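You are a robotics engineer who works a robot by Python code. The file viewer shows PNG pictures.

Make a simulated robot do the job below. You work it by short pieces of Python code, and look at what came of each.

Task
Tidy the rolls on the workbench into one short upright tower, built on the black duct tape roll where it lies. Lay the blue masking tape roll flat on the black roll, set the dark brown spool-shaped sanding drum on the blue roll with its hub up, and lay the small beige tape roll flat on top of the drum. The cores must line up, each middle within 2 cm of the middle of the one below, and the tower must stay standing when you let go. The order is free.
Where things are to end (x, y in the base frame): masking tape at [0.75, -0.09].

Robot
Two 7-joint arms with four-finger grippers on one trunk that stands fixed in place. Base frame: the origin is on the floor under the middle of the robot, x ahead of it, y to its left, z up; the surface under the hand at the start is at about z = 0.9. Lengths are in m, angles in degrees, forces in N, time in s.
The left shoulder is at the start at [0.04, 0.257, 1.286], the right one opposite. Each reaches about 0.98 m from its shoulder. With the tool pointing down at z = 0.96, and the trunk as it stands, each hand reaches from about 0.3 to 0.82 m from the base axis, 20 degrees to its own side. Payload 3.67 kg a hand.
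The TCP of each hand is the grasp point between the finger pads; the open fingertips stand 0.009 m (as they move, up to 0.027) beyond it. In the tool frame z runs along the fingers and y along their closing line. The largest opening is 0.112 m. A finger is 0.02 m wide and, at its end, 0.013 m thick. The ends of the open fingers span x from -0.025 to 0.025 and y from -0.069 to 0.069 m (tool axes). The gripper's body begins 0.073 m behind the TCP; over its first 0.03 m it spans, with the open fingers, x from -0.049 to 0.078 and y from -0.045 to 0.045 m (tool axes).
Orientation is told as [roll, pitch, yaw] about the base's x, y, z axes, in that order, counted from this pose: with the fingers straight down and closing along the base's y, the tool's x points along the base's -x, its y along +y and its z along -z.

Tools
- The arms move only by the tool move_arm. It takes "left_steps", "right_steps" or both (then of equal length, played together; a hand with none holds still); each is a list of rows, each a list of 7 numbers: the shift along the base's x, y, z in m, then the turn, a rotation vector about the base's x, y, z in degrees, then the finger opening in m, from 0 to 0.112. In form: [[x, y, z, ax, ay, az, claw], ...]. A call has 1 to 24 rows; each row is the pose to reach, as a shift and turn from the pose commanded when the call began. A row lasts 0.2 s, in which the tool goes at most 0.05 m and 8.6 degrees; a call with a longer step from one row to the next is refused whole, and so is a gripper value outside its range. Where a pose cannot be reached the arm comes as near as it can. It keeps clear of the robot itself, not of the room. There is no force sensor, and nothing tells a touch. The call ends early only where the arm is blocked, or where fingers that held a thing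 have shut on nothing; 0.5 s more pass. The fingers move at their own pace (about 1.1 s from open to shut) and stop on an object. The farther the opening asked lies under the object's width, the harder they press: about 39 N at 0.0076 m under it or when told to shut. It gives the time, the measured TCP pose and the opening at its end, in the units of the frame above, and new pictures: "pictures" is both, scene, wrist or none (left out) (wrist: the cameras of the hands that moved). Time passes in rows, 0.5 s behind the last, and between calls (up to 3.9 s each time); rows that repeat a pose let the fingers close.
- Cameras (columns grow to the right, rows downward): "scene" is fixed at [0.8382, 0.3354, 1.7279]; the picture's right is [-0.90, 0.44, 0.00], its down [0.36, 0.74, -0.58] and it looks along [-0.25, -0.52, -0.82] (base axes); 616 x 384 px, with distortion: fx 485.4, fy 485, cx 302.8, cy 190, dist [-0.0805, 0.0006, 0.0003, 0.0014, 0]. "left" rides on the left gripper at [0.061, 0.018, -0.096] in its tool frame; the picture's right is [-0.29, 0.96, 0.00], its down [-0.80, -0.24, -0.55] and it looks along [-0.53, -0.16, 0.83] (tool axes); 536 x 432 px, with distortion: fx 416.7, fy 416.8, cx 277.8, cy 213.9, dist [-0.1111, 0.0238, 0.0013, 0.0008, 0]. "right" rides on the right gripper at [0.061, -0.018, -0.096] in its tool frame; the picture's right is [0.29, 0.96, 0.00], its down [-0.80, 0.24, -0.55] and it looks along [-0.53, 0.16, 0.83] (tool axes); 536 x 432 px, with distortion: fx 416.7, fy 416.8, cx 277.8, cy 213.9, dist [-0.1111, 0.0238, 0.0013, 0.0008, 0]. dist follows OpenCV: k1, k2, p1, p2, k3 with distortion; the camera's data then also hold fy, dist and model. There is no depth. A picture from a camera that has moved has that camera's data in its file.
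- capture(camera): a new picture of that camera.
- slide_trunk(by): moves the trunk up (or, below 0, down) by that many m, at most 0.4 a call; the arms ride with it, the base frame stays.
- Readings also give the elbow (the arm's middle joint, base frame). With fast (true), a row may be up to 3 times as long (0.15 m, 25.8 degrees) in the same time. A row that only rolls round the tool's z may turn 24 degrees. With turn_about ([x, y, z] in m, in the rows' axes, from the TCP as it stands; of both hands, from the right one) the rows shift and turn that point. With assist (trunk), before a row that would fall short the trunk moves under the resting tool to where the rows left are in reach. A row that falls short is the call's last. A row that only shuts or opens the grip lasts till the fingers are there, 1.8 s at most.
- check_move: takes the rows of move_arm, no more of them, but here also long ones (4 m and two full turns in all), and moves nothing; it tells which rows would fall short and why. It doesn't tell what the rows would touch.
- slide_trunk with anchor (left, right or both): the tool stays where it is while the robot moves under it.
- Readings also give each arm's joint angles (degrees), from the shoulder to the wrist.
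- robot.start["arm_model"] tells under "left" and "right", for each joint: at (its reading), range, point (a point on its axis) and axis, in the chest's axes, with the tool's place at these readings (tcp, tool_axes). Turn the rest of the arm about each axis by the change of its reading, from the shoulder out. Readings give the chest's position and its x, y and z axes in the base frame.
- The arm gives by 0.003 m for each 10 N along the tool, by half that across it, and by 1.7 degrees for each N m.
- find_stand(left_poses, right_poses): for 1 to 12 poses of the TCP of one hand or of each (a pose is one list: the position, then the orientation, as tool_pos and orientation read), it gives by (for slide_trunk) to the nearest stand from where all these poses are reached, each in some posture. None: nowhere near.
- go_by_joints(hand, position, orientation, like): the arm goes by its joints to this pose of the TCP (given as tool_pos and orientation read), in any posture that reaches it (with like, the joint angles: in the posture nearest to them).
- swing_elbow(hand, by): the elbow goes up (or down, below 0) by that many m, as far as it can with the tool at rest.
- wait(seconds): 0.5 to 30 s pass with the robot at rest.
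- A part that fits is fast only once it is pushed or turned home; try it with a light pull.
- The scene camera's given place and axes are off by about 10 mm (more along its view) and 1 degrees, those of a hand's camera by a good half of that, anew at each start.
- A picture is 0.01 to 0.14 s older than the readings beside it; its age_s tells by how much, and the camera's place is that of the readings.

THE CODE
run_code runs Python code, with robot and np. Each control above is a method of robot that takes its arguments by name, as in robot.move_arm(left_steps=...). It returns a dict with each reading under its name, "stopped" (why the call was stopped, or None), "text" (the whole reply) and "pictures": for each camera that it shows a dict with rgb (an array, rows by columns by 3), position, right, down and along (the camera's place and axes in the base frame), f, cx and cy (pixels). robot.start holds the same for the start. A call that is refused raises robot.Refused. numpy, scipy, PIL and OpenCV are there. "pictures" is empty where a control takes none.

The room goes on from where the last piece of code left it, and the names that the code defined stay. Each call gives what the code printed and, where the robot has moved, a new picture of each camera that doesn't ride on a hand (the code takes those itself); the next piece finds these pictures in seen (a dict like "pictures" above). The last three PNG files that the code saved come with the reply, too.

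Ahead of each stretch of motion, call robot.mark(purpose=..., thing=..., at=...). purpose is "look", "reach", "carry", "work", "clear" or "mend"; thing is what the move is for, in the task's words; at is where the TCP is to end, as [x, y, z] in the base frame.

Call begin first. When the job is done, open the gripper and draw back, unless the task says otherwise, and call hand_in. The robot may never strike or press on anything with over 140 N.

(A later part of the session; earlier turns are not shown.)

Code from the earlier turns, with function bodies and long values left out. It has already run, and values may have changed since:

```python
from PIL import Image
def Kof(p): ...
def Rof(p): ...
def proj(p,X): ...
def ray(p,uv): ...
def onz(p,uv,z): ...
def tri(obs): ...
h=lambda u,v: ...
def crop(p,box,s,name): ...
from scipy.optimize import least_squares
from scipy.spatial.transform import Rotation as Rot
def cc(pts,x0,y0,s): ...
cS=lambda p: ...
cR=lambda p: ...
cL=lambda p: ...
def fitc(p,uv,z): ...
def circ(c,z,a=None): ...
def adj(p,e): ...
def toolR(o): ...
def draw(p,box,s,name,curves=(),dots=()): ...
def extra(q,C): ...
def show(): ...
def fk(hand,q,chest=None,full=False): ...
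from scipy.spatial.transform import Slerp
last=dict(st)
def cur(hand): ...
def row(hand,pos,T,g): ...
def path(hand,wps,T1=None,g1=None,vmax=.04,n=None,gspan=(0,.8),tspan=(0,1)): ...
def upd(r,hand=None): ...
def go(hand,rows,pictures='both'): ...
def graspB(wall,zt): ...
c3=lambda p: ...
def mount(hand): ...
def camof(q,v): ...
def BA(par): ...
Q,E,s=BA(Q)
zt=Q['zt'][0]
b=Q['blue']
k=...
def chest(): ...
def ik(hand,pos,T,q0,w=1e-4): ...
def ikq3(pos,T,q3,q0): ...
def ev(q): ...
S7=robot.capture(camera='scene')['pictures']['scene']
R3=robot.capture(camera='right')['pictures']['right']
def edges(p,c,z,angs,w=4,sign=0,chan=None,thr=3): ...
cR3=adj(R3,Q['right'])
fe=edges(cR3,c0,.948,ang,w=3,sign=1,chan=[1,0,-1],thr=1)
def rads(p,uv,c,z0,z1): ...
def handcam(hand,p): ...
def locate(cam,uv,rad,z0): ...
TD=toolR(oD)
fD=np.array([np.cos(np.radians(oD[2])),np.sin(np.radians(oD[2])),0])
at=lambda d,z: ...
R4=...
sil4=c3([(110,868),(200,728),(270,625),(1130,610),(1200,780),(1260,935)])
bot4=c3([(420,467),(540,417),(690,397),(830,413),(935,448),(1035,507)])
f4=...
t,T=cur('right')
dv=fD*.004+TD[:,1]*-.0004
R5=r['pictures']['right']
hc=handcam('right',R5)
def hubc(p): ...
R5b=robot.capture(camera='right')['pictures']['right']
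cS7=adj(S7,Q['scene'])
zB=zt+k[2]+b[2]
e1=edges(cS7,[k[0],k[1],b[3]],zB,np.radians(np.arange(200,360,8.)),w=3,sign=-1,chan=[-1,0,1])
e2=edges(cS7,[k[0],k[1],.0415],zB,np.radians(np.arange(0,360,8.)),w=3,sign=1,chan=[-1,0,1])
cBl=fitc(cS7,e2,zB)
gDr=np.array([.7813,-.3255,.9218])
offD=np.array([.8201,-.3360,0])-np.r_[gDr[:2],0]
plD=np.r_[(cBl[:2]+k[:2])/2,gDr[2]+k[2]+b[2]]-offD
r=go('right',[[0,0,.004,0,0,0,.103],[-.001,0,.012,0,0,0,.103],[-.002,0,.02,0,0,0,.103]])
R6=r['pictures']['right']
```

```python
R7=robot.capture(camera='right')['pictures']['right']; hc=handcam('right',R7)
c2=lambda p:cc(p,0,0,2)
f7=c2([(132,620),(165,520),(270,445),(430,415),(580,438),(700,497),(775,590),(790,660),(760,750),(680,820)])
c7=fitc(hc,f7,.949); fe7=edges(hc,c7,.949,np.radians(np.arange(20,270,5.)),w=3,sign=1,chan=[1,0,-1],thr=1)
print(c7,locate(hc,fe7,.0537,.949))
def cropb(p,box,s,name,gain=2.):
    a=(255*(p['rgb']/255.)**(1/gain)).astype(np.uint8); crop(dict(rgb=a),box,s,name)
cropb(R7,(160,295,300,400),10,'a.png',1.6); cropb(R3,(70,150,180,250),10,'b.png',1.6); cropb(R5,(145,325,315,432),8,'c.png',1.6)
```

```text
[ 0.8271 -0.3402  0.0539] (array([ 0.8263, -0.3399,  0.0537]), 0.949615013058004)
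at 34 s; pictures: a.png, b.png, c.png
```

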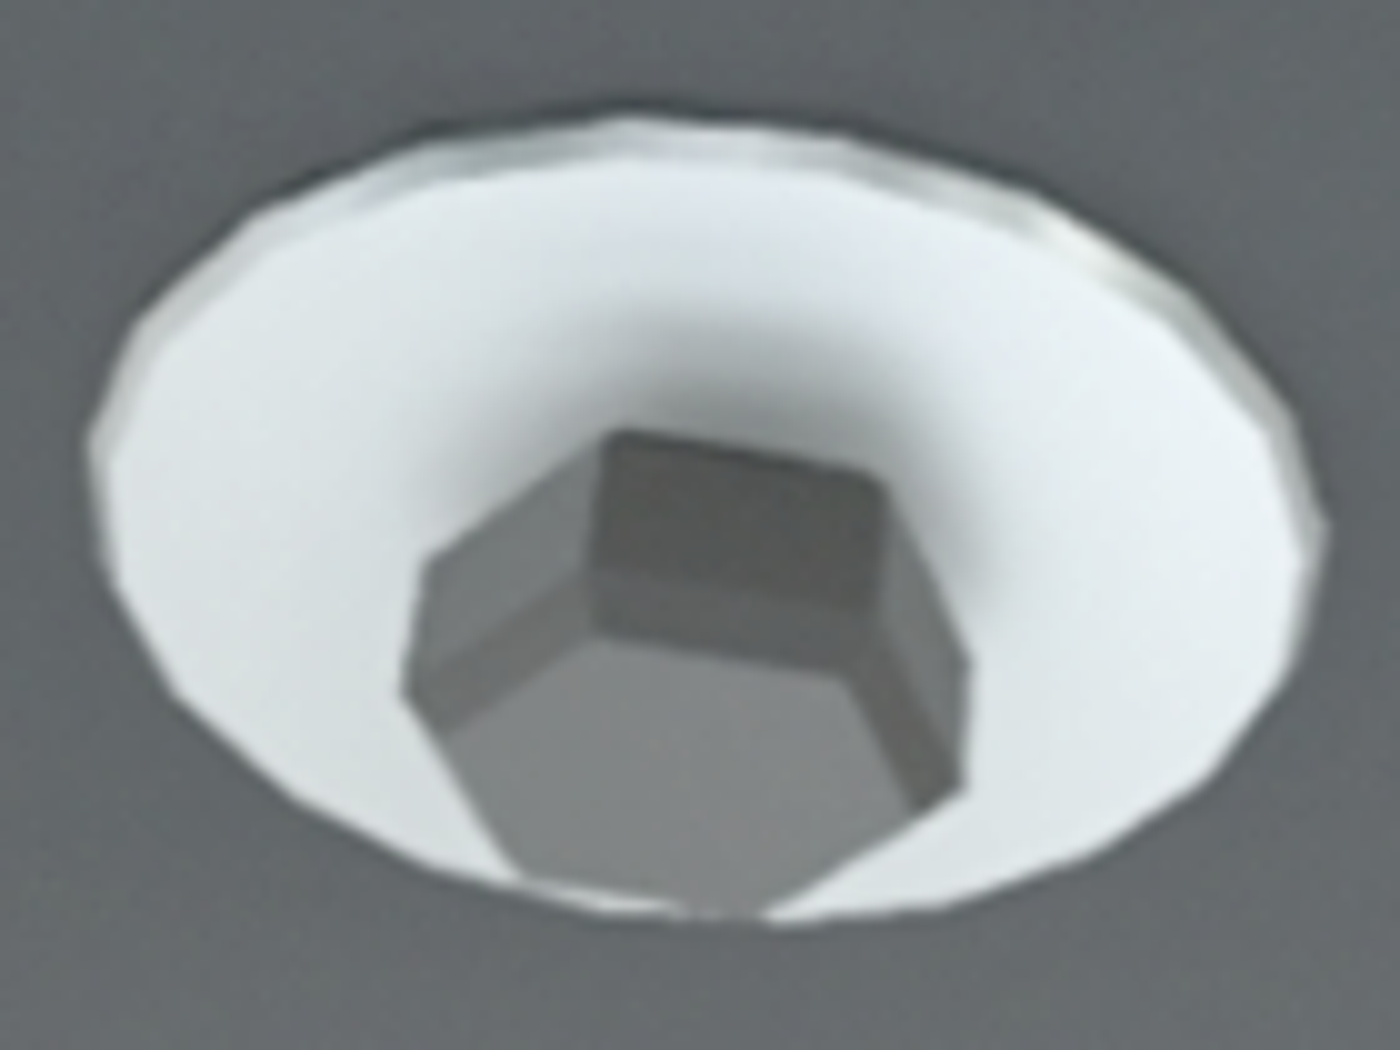

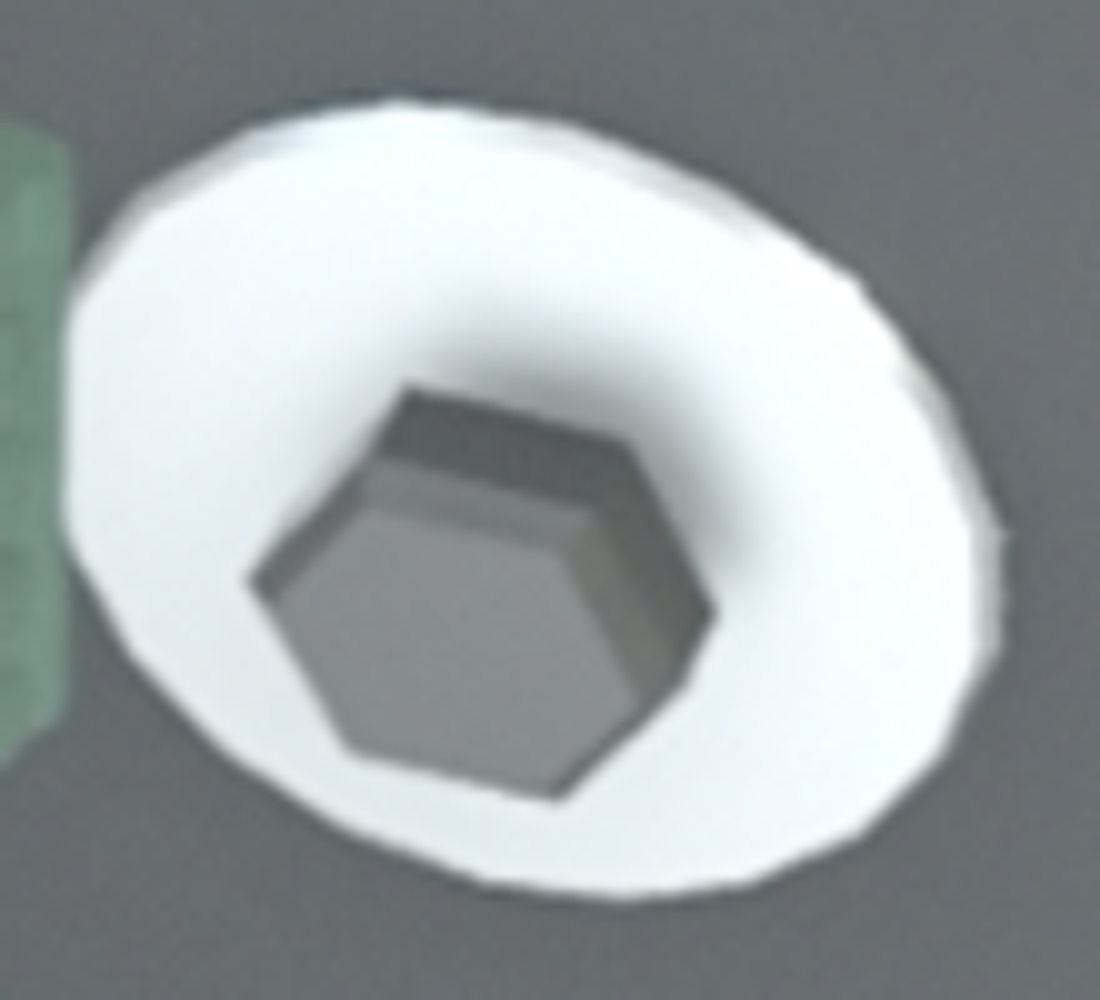

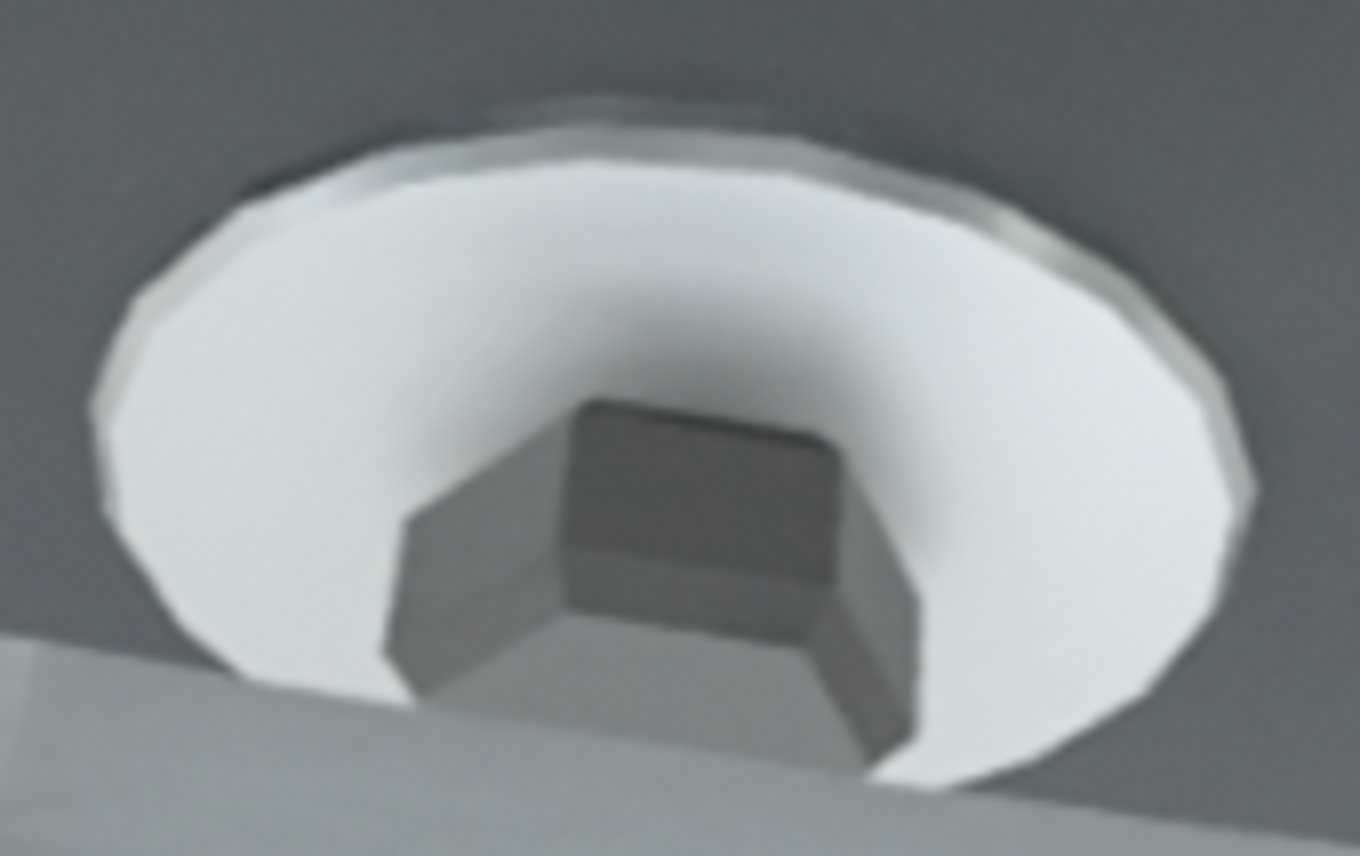

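```python
ca=lambda p:cc(p,160,295,10)
c7,z7=locate(hc,fe7,.0537,.949)
rings={'washer_low':ca([(85,440),(135,320),(250,213),(420,143),(630,115),(845,135),(1040,197),(1190,293),(1295,412),(1330,530)]),
'washer_top':ca([(112,470),(165,355),(435,186),(630,160),(835,175),(1020,235),(1165,322),(1265,435),(1300,560),(1205,780),(940,908),(600,912),(290,795),(175,695)]),
'base':ca([(423,562),(605,434),(885,483),(973,663)]),
'shoulder':ca([(402,693),(588,562),(878,617),(964,795)]),
'top':ca([(445,740),(600,632),(845,680),(915,820),(518,873)])}
for n_,uv in rings.items():
    s_=least_squares(lambda x:np.linalg.norm(onz(hc,uv,x[1])[:,:2]-c7[:2],axis=1)-x[0],[.02 if 'wash' in n_ else .009,z7+.005])
    X=onz(hc,uv,s_.x[1]); print(n_,'r',s_.x[0].round(4),'h',(s_.x[1]-z7).round(4),np.abs(s_.fun).max().round(5),np.degrees(np.arctan2(X[:,1]-c7[1],X[:,0]-c7[0])).round(0))
nut=np.r_[c7[:2],z7+.003]
for xf,yaw,tilts in((0,-15,(6,7,8,9,10)),(-.015,-15,(3,4,5,6)),(-.015,-37,(5,6,7,8)),(0,-8,(7,8,9,10,11))):
    for a in tilts:
        T=toolR([0,-a,yaw]); p=nut-T@[xf,0,.027]
        print(xf,yaw,a,p,robot.check_move(right_steps=[row('right',[.78,-.327,1.0],T,.05),row('right',p,T,.04)])['text'][:170])
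```

```text
washer_low r 0.0202 h 0.0015 8e-05 [-104. -122. -141. -159. -177.  165.  147.  129.  111.   95.]
washer_top r 0.0192 h 0.0024 0.00026 [-104. -122. -159. -177.  165.  147.  130.  112.   94.   57.   22.  -14.  -51.  -69.]
base r 0.009 h 0.0039 8e-05 [-105. -165.  137.   75.]
shoulder r 0.0089 h 0.0087 0.00012 [-104. -165.  135.   74.]
top r 0.0074 h 0.0101 0.00012 [-104. -165.  134.   76.  -47.]
0 -15 6 [ 0.8235 -0.3392  0.9795] right hand would fall short: row 2 (row 2: the arm is stretched; short by 0.01 m and 0.0 degrees; no clear posture reaches the last pose from here; it does with the tool 
0 -15 7 [ 0.8231 -0.339   0.9794] right hand would fall short: row 2 (row 2: the arm is stretched; short by 0.004 m and 0.0 degrees; no clear posture reaches the last pose from here; it does with the tool
0 -15 8 [ 0.8226 -0.3389  0.9794] every row is in reach
0 -15 9 [ 0.8222 -0.3388  0.9793] every row is in reach
0 -15 10 [ 0.8217 -0.3387  0.9792] every row is in reach
-0.015 -15 3 [ 0.8104 -0.3356  0.9788] right hand would fall short: row 2 (row 2: the arm is stretched; short by 0.008 m and 0.0 degrees; no clear posture reaches the last pose from here; it does with the tool
-0.015 -15 4 [ 0.81   -0.3355  0.9785] every row is in reach
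-0.015 -15 5 [ 0.8095 -0.3354  0.9782] every row is in reach
-0.015 -15 6 [ 0.8091 -0.3353  0.9779] every row is in reach
-0.015 -37 5 [ 0.8124 -0.3295  0.9782] right hand would fall short: row 2 (row 2: the arm is stretched; short by 0.004 m and 0.0 degrees; no clear posture reaches the last pose from here; it does with the tool
-0.015 -37 6 [ 0.8121 -0.3292  0.9779] every row is in reach
-0.015 -37 7 [ 0.8117 -0.329   0.9776] every row is in reach
-0.015 -37 8 [ 0.8114 -0.3287  0.9773] every row is in reach
0 -8 7 [ 0.823  -0.3394  0.9794] right hand would fall short: row 2 (row 2: joint 7 at its end (1 is at the shoulder); short by 0.004 m and 0.0 degrees; no clear posture reaches the last pose from here; 
0 -8 8 [ 0.8225 -0.3394  0.9794] every row is in reach
0 -8 9 [ 0.8221 -0.3393  0.9793] every row is in reach
0 -8 10 [ 0.8216 -0.3392  0.9792] every row is in reach
0 -8 11 [ 0.8212 -0.3392  0.9791] every row is in reach
at 34 s; pictures: scene
```

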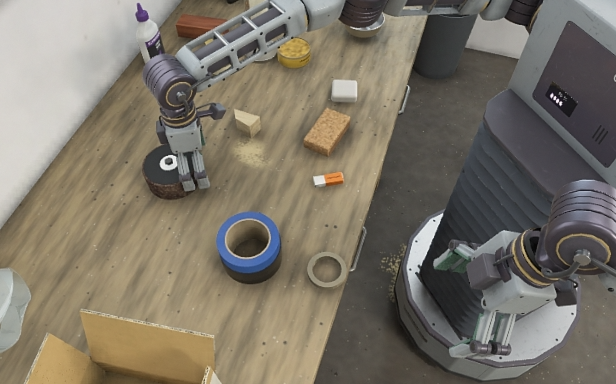

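```python
oN=[0,-5,-15]; TN=toolR(oN)
gN=np.r_[c7[:2],z7+.004]-TN@[-.015,0,.027]; print(gN)
robot.mark(purpose='mend',thing='dark brown sanding drum',at=[float(x) for x in gN])
p0,T0=cur('right'); sl=Slerp([0,1],Rot.from_matrix([T0,TN]))
plan=[(0,.948,.108),(0,.964,.108),(.08,.983,.106),(.3,.995,.09),(.6,1.0,.07),(.85,.999,.05),(1,.994,.036),(1,gN[2]+.008,.036),(1,gN[2]+.004,.036)]
rows=[row('right',np.r_[p0[:2]+(gN-p0)[:2]*u,z],sl(u).as_matrix(),g) for u,z,g in plan]
ck=robot.check_move(right_steps=rows+[row('right',gN,TN,.036)])['text']; print(ck)
if 'every row' in ck:
    r=go('right',rows); R8=robot.capture(camera='right')['pictures']['right']; hc=handcam('right',R8)
    draw(hc,(0,0,536,432),3,'a.png',curves=[circ(c7,z7),circ([c7[0],c7[1],.0192],z7+.0024)])
```

```text
[ 0.8095 -0.3354  0.9792]
every row is in reach
stopped: None
clock: 36.6
right_tool_pos: [0.8123, -0.3362, 0.9838]
right_orientation: [-0.1, -5.1, -15.1]
right_grip_width: 0.036
right_joint angles: [97.5, 15.5, -112.8, 20.1, -69.8, 84.6, -161.7]
right_elbow: [0.3866, -0.3231, 1.1986]
right joints allow a turn about the tool's z of: [340.0, -10.0]
trunk travel left (down, up): [-0.286, 0.227]
chest position: [0.0072, 0.0006, 1.165]
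at 37 s; pictures: scene, a.png
```

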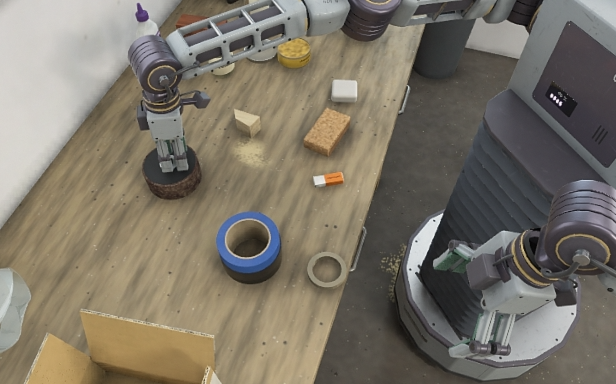

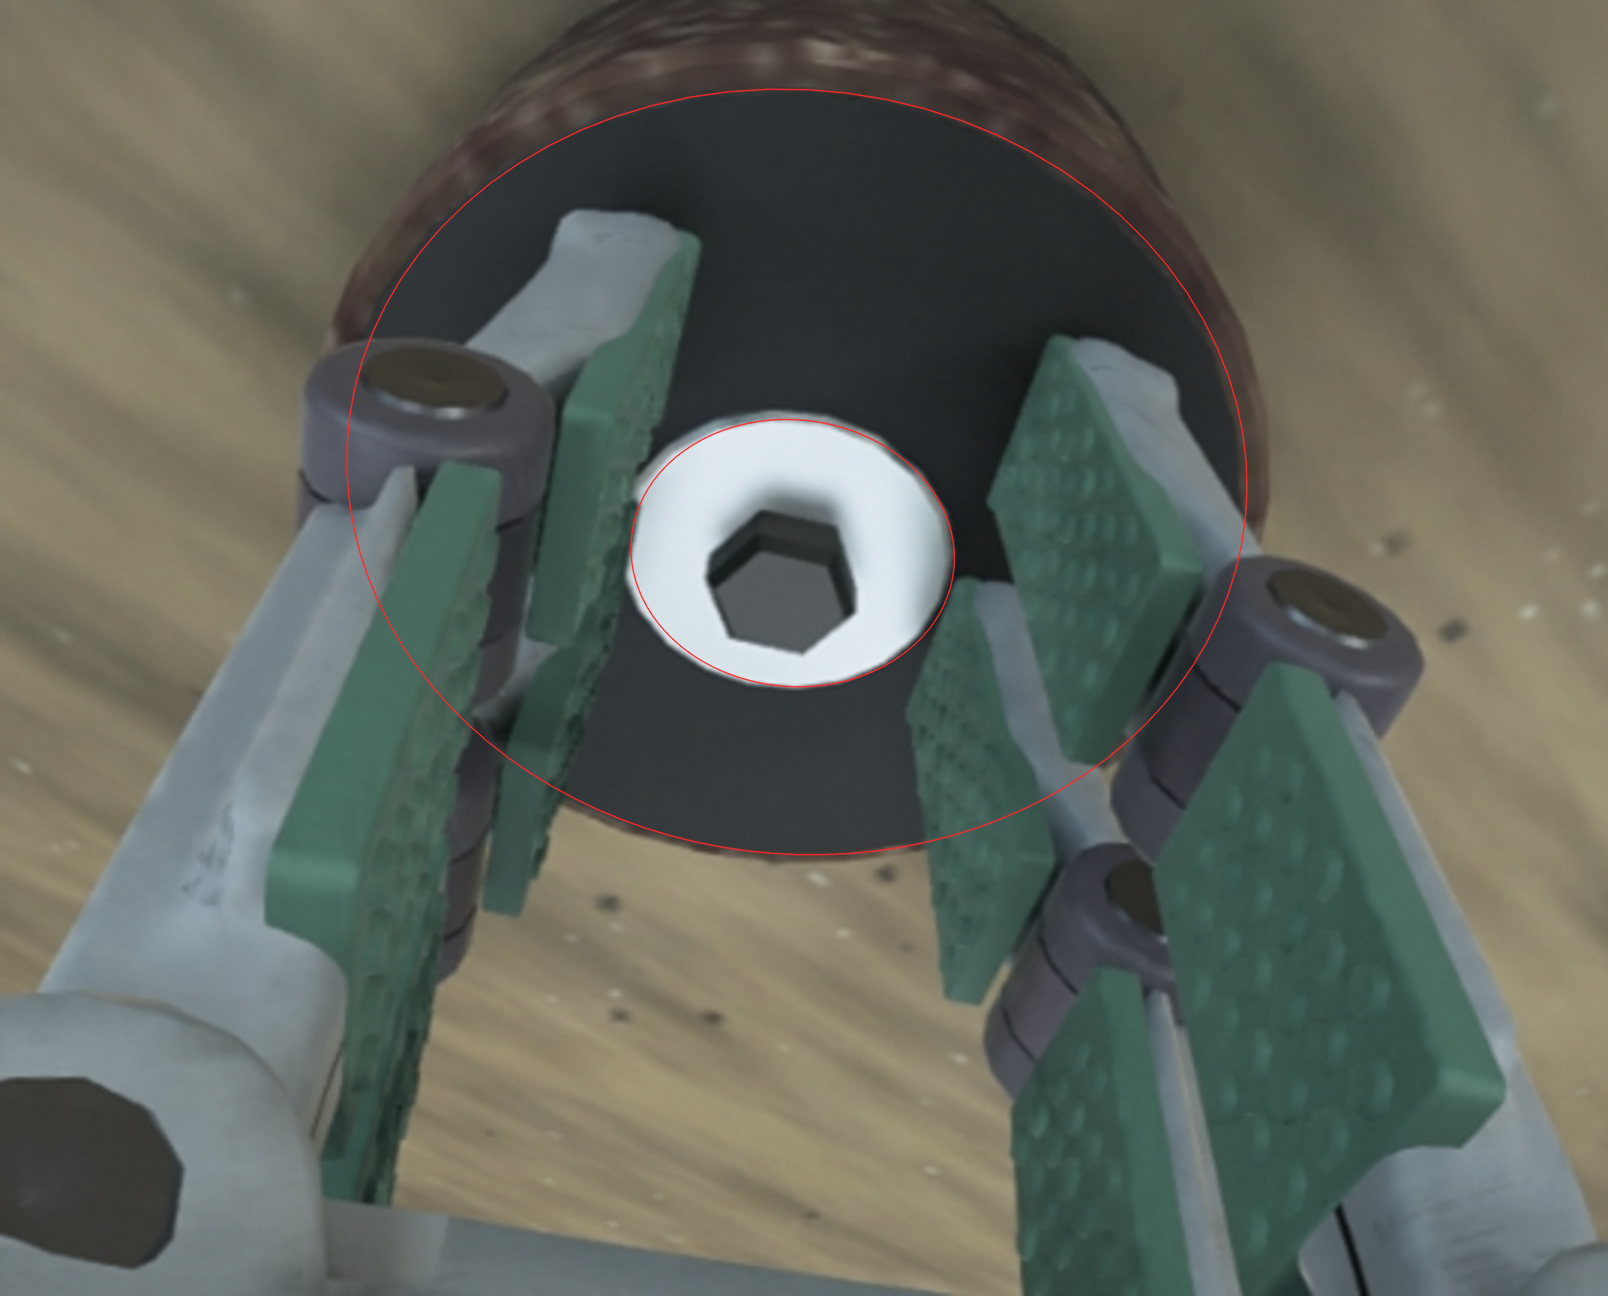

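```python
a8=np.radians(np.r_[np.arange(85,235,5.),np.arange(-35,15,5.)])
fe8=edges(hc,c7,z7,a8,w=3,sign=1,chan=[1,0,-1],thr=1); c8,z8=locate(hc,fe8,.0537,.949)
t,T=cur('right'); print(c8,z8,(np.r_[c8[:2],z8+.004]-t)@T)
m=adj(mount('right'),Q['right'])
for uv,y in((c3([(908,712),(957,580),(988,500),(1051,338)]),.0185),):
    d=ray(m,uv); print(m['position']+d*((y-m['position'][1])/d[:,1])[:,None])
dv=np.r_[c8[:2],z8+.0034]-T@[-.0145,0,.027]-t; print(dv)
robot.mark(purpose='mend',thing='dark brown sanding drum',at=[float(x) for x in t+dv])
r=go('right',[[*map(float,dv*[1,1,.6]),0,0,0,.036],[*map(float,dv),0,0,0,.036],[*map(float,dv),0,0,0,0.]]); R9=r['pictures']['right']; hc=handcam('right',R9)
draw(hc,(0,0,536,432),3,'a.png',curves=[circ(c8,z8)])
```

```text
[ 0.8262 -0.3407  0.0537] 0.9499713480633717 [-0.0118 -0.0006  0.031 ]
[[-0.0248  0.0185  0.0272]
 [-0.0059  0.0185  0.0282]
 [ 0.0048  0.0185  0.0282]
 [ 0.0245  0.0185  0.028 ]]
[-0.0024 -0.     -0.0048]
stopped: None
clock: 38.1
right_tool_pos: [0.8089, -0.3356, 0.9784]
right_orientation: [-0.2, -5.1, -15.1]
right_grip_width: 0.0157
right_joint angles: [98.0, 17.5, -113.0, 24.3, -70.1, 83.7, -159.8]
right_elbow: [0.3838, -0.3386, 1.2008]
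right joints allow a turn about the tool's z of: [330.0, -10.0]
trunk travel left (down, up): [-0.286, 0.227]
chest position: [0.007, 0.0007, 1.165]
at 38 s; pictures: scene, a.png
```

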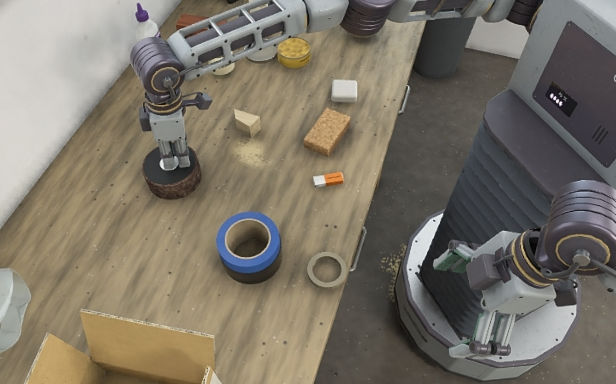

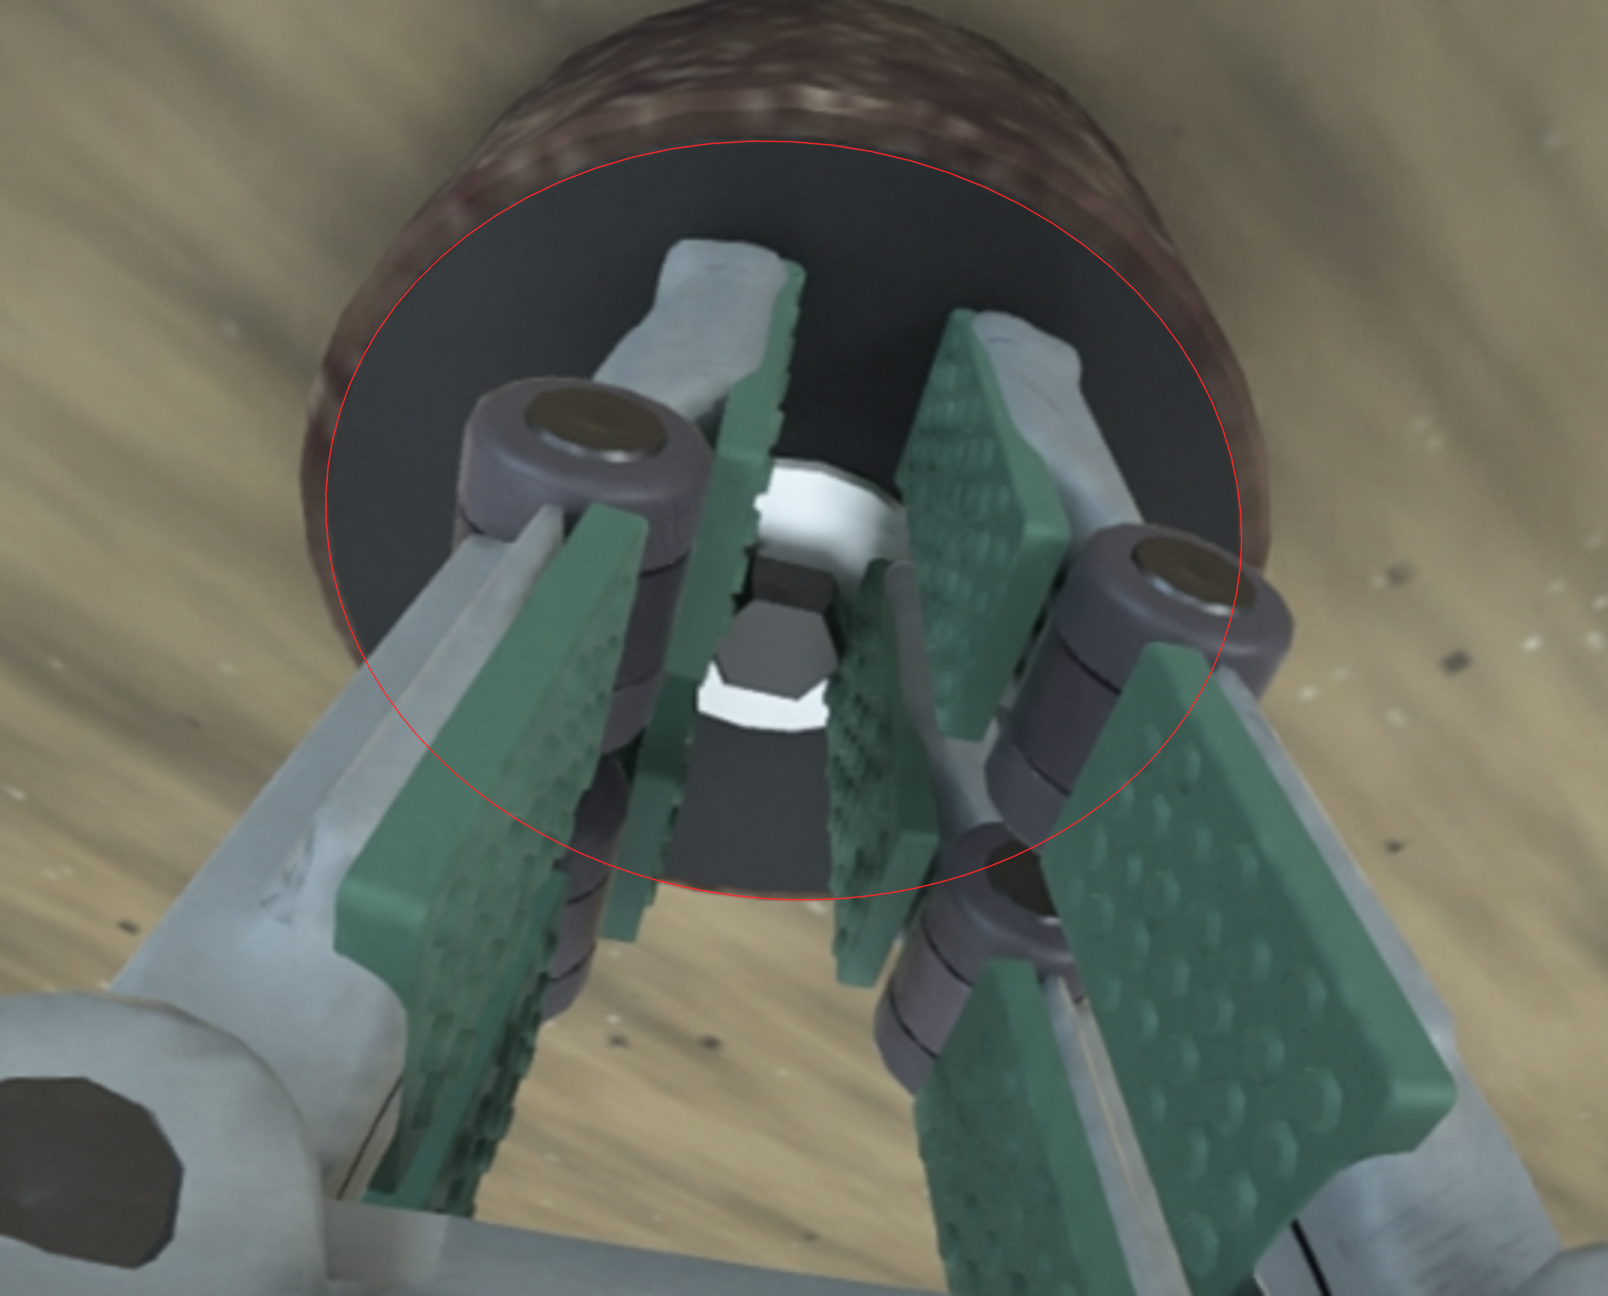

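```python
a9=np.radians(np.r_[np.arange(85,280,5.),np.arange(-26,-6,4.)])
def drum_in_tool(p,guess):
    t,T=cur('right'); hc=handcam('right',p); g=t+T@guess
    fe=edges(hc,[g[0],g[1],.0537],g[2],a9+np.radians(last['right_orientation'][2]+15),w=4,sign=1,chan=[1,0,-1],thr=.8)
    c,z=locate(hc,fe,.0537,g[2]); return (np.r_[c[:2],z]-t)@T,c,z
R9b=robot.capture(camera='right')['pictures']['right']
dT,c9,z9=drum_in_tool(R9b,np.array([-.014,0,.030])); print(dT,c9,z9)
tgtD=np.r_[(cBl[:2]+k[:2])/2,z9+k[2]+b[2]]; t9=cur('right')[0]; plN=t9+tgtD-np.r_[c9[:2],z9]; print(plN)
robot.mark(purpose='carry',thing='dark brown sanding drum',at=[float(x) for x in plN])
r=go('right',[[0,0,.003,0,0,0,0],[-.001,0,.009,0,0,0,0],[-.002,.001,.015,0,0,0,0]]); R10=robot.capture(camera='right')['pictures']['right']
print(drum_in_tool(R10,dT))
draw(R10,(0,0,536,432),2,'a.png'); crop(r['pictures']['scene'],(130,110,240,215),8,'b.png')
```

```text
[-0.0149 -0.0002  0.0302] [ 0.8258 -0.3405  0.0537] 0.9496373139332096
[ 0.7343 -0.0872  1.0511]
stopped: None
clock: 39.1
right_tool_pos: [0.8042, -0.3348, 0.9935]
right_orientation: [-0.3, -5.0, -15.1]
right_grip_width: 0.0157
right_joint angles: [99.9, 19.1, -112.9, 27.4, -70.3, 84.5, -158.4]
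right_elbow: [0.3812, -0.3437, 1.2073]
right joints allow a turn about the tool's z of: [330.0, -10.0]
trunk travel left (down, up): [-0.286, 0.227]
chest position: [0.0075, 0.0002, 1.165]
(array([-0.0151, -0.0003,  0.0307]), array([ 0.8212, -0.3399,  0.0537]), 0.9642315277389926)
at 39 s; pictures: scene, a.png, b.png
```

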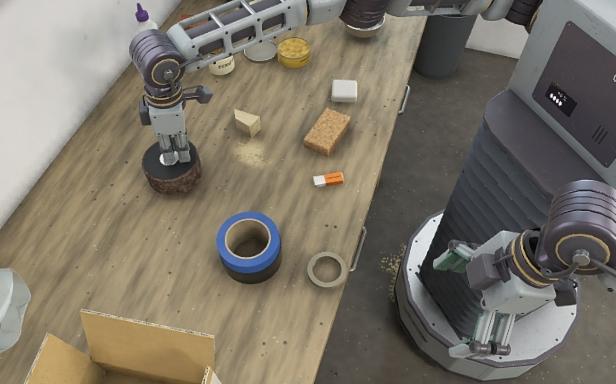

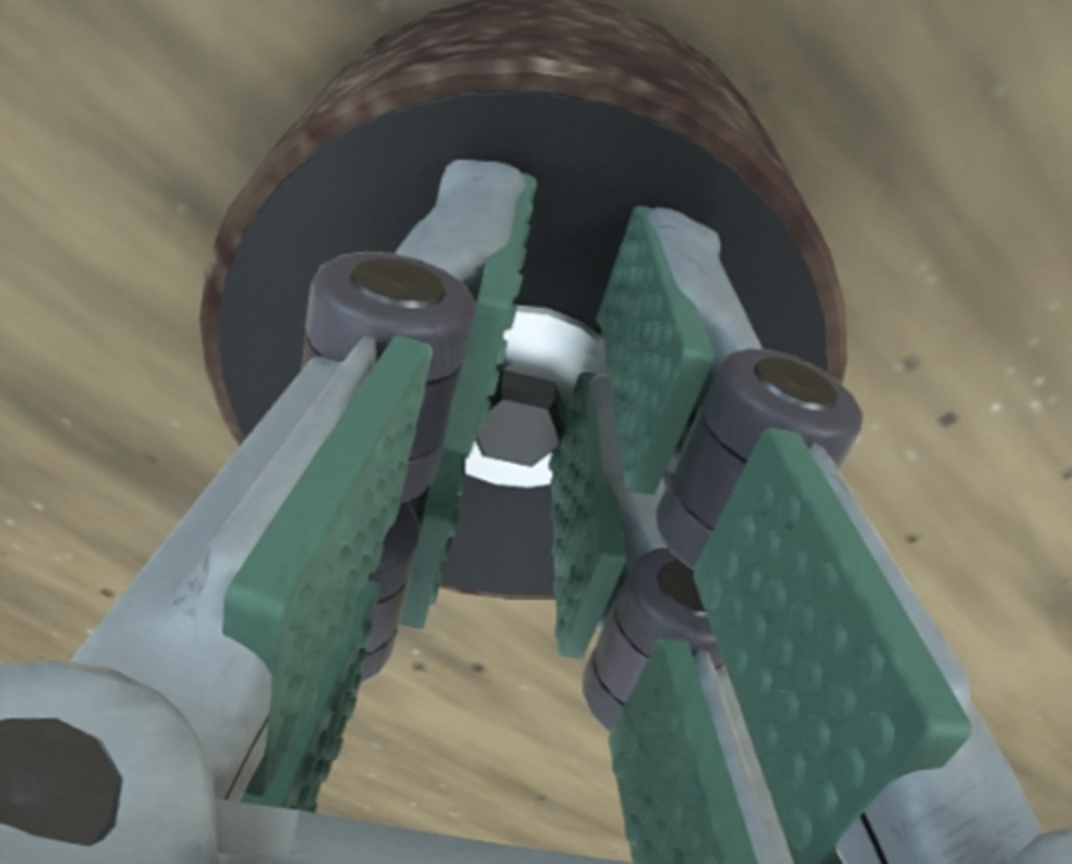

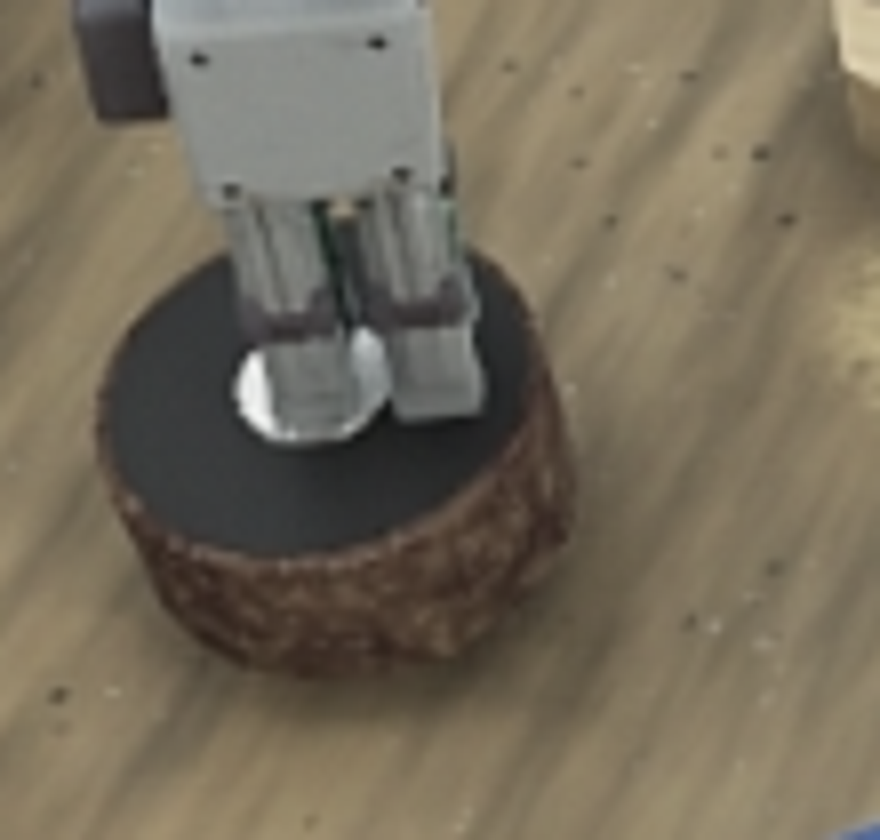

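```python
p0=cur('right')[0]; mix=lambda u,z:np.r_[p0[:2]+(plN-p0)[:2]*u,z]
rows=path('right',[mix(.12,1.03),mix(.42,plN[2]+.018),mix(.85,plN[2]+.02),plN+[0,0,.011]],TN,0.,n=15)
ck=robot.check_move(right_steps=rows)['text']; print(ck)
if 'every row' in ck:
    r=go('right',rows); R11=robot.capture(camera='right')['pictures']['right']; L7=robot.capture(camera='left')['pictures']['left']
    dT2,c11,z11=drum_in_tool(R11,dT); print(dT2,c11,z11,tgtD)
    draw(handcam('right',R11),(0,0,536,432),2,'a.png',curves=[circ(c11,z11)]); crop(r['pictures']['scene'],(195,170,305,295),7,'b.png')
    Image.fromarray(L7['rgb']).crop((110,220,270,432)).rotate(180).resize((800,1060),Image.BICUBIC).save('c.png')
```

```text
every row is in reach
stopped: None
clock: 42.9
right_tool_pos: [0.7322, -0.0852, 1.0624]
right_orientation: [0.3, -5.1, -14.8]
right_grip_width: 0.0157
right_joint angles: [110.5, 12.2, -110.8, 53.4, -68.5, 86.0, -127.8]
right_elbow: [0.3728, -0.2993, 1.2768]
right joints allow a turn about the tool's z of: [310.0, -40.0]
trunk travel left (down, up): [-0.286, 0.227]
chest position: [0.0063, 0.0006, 1.1645]
[-0.0151 -0.0003  0.0307] [ 0.7494 -0.0898  0.0537] 1.0331454378934384 [ 0.7512 -0.0921  1.0224]
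at 43 s; pictures: scene, a.png, b.png, c.png
```

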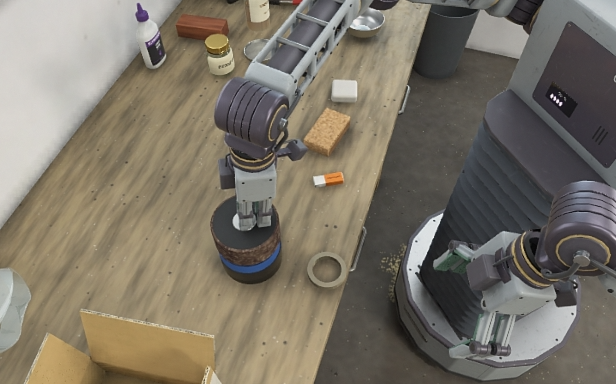

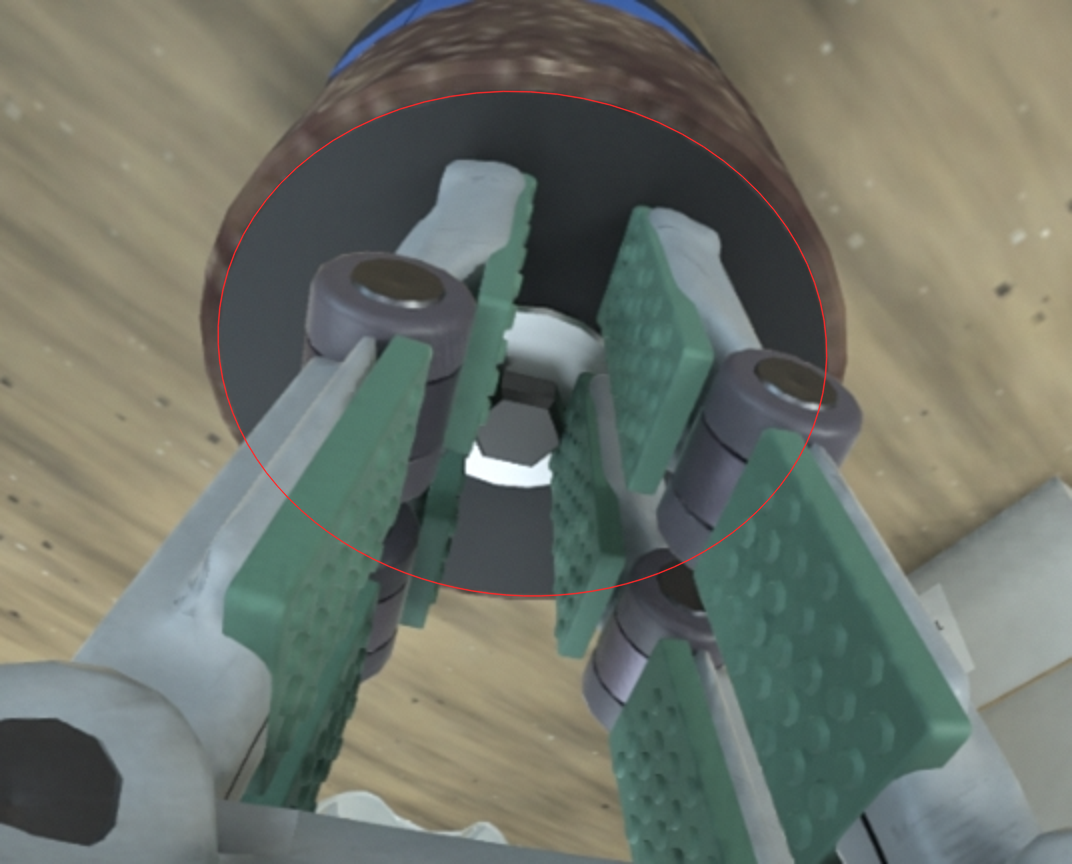

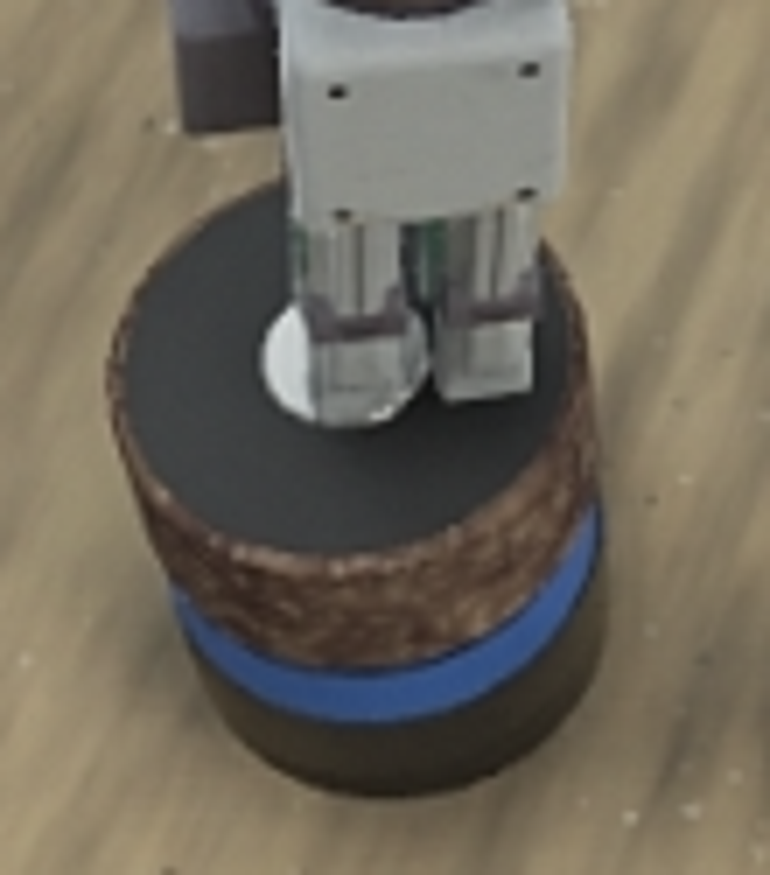

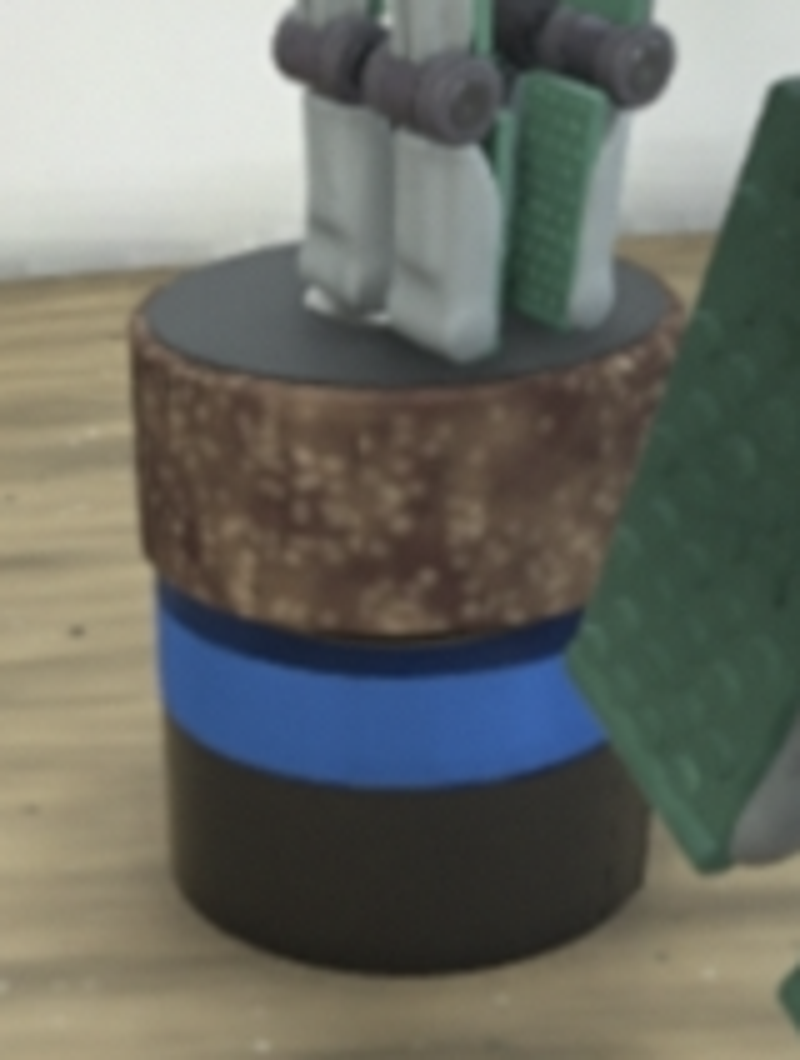

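```python
r=go('right',[[.0006,-.001,-.004,0,0,0,0],[.001,-.0015,-.0085,0,0,0,0],[.001,-.0015,-.011,0,0,0,0]])
L8=robot.capture(camera='left')['pictures']['left']; R12=robot.capture(camera='right')['pictures']['right']; S8=robot.capture(camera='scene')['pictures']['scene']
dT3,c12,z12=drum_in_tool(R12,dT); print(dT3,c12,z12)
Image.fromarray(L8['rgb']).crop((110,140,270,432)).rotate(180).resize((640,1168),Image.BICUBIC).save('c.png')
e_=Q['beige']; draw(adj(S8,Q['scene']),(195,170,365,305),6,'b.png',curves=[circ([e_[0],e_[1],e_[3]],zt+e_[2])])
```

```text
stopped: None
clock: 43.8
right_tool_pos: [0.7359, -0.0889, 1.0516]
right_orientation: [0.0, -5.3, -14.7]
right_grip_width: 0.0157
right_joint angles: [109.8, 12.6, -111.0, 53.8, -69.0, 85.2, -127.8]
right_elbow: [0.3734, -0.3065, 1.2729]
right joints allow a turn about the tool's z of: [310.0, -40.0]
trunk travel left (down, up): [-0.286, 0.227]
chest position: [0.0062, 0.0008, 1.1645]
[-0.0151 -0.0003  0.0305] [ 0.7531 -0.0938  0.0537] 1.022616767336791
at 44 s; pictures: scene, c.png, b.png
```

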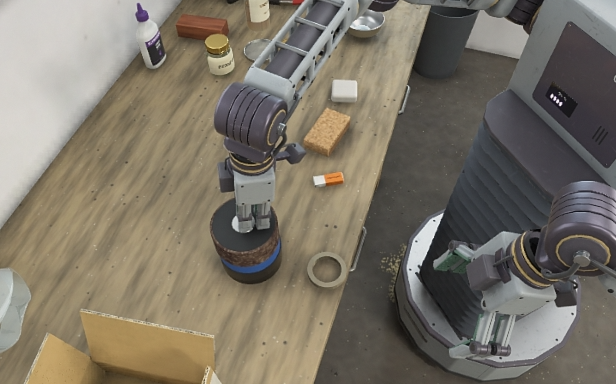

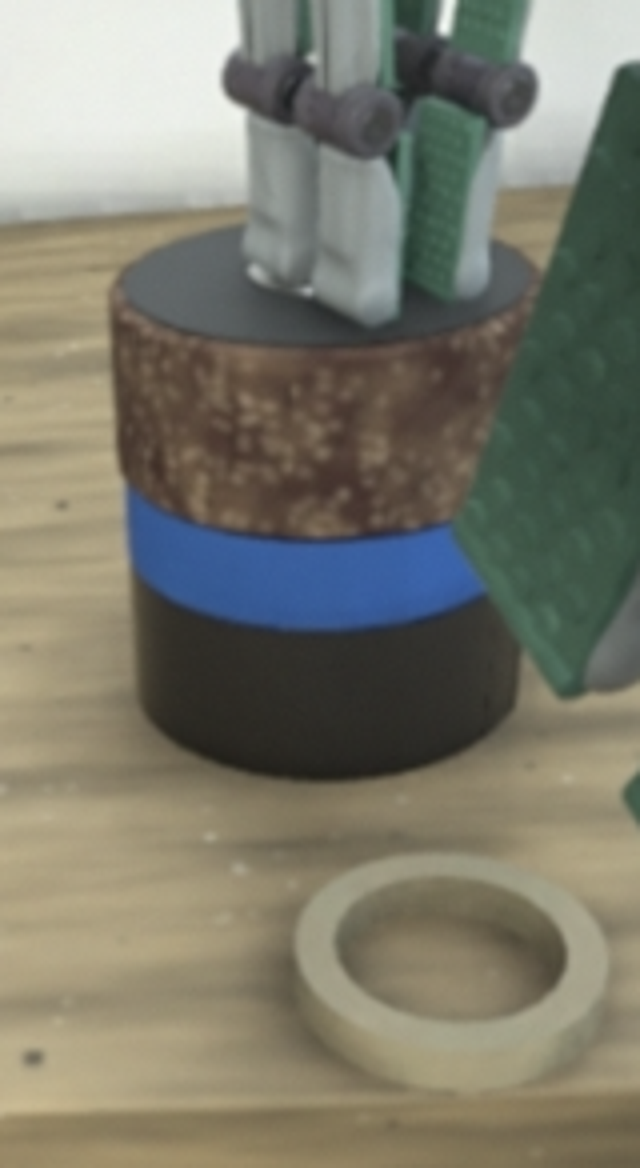

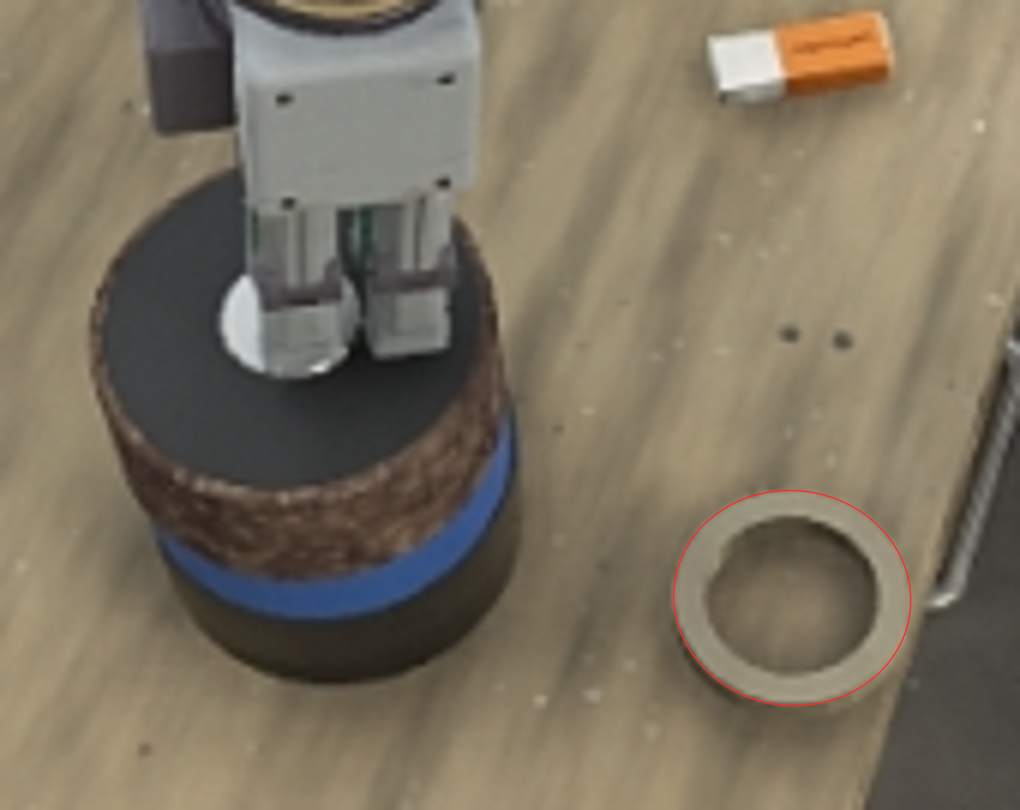

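```python
p0=cur('right')[0]; TE=toolR([0,0,-30]); gE=np.r_[e_[:2],.9233]; preE=gE+[0,0,.04]
mix=lambda u,z:np.r_[p0[:2]+(gE-p0)[:2]*u,z]
robot.mark(purpose='clear',thing='dark brown sanding drum',at=[float(x) for x in p0])
r=go('right',[[0,0,0,0,0,0,.036]],'none')
robot.mark(purpose='reach',thing='small beige tape roll',at=[float(x) for x in gE])
rows=path('right',[mix(.03,1.075),mix(.35,1.087),mix(.85,1.06),mix(1,1.005),preE],TE,.096,vmax=.035,gspan=(.1,.8),tspan=(.1,.85))
ck=robot.check_move(right_steps=rows+[row('right',gE,TE,.096),row('right',gE+[0,0,.15],TE,.07),row('right',[.752,-.092,1.075],TE,.07),row('right',[.752,-.092,1.047],TE,.07)])['text']; print(ck)
if 'every row' in ck:
    r=go('right',rows); R13=robot.capture(camera='right')['pictures']['right']; hc=handcam('right',R13); S9=r['pictures']['scene']
    draw(hc,(0,0,536,432),3,'a.png',curves=[circ([e_[0],e_[1],e_[3]],.911),circ([e_[0],e_[1],e_[4]],.911)])
```

```text
stopped: None
clock: 44.3
right_tool_pos: [0.7355, -0.0892, 1.0515]
right_orientation: [0.4, -5.4, -14.7]
right_grip_width: 0.0358
right_joint angles: [109.8, 13.0, -110.9, 54.2, -69.0, 84.9, -127.7]
right_elbow: [0.3726, -0.3042, 1.2724]
right joints allow a turn about the tool's z of: [310.0, -40.0]
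trunk travel left (down, up): [-0.286, 0.227]
chest position: [0.0059, 0.0007, 1.1645]
every row is in reach
stopped: None
clock: 47.0
right_tool_pos: [0.6377, 0.0015, 0.9628]
right_orientation: [-0.1, 0.1, -29.9]
right_grip_width: 0.0962
right_joint angles: [108.1, 11.7, -114.1, 71.9, -66.3, 77.3, -96.2]
right_elbow: [0.3769, -0.2987, 1.2626]
right joints allow a turn about the tool's z of: [280.0, -70.0]
trunk travel left (down, up): [-0.286, 0.227]
chest position: [0.0069, 0.0009, 1.1662]
at 47 s; pictures: scene, a.png
```

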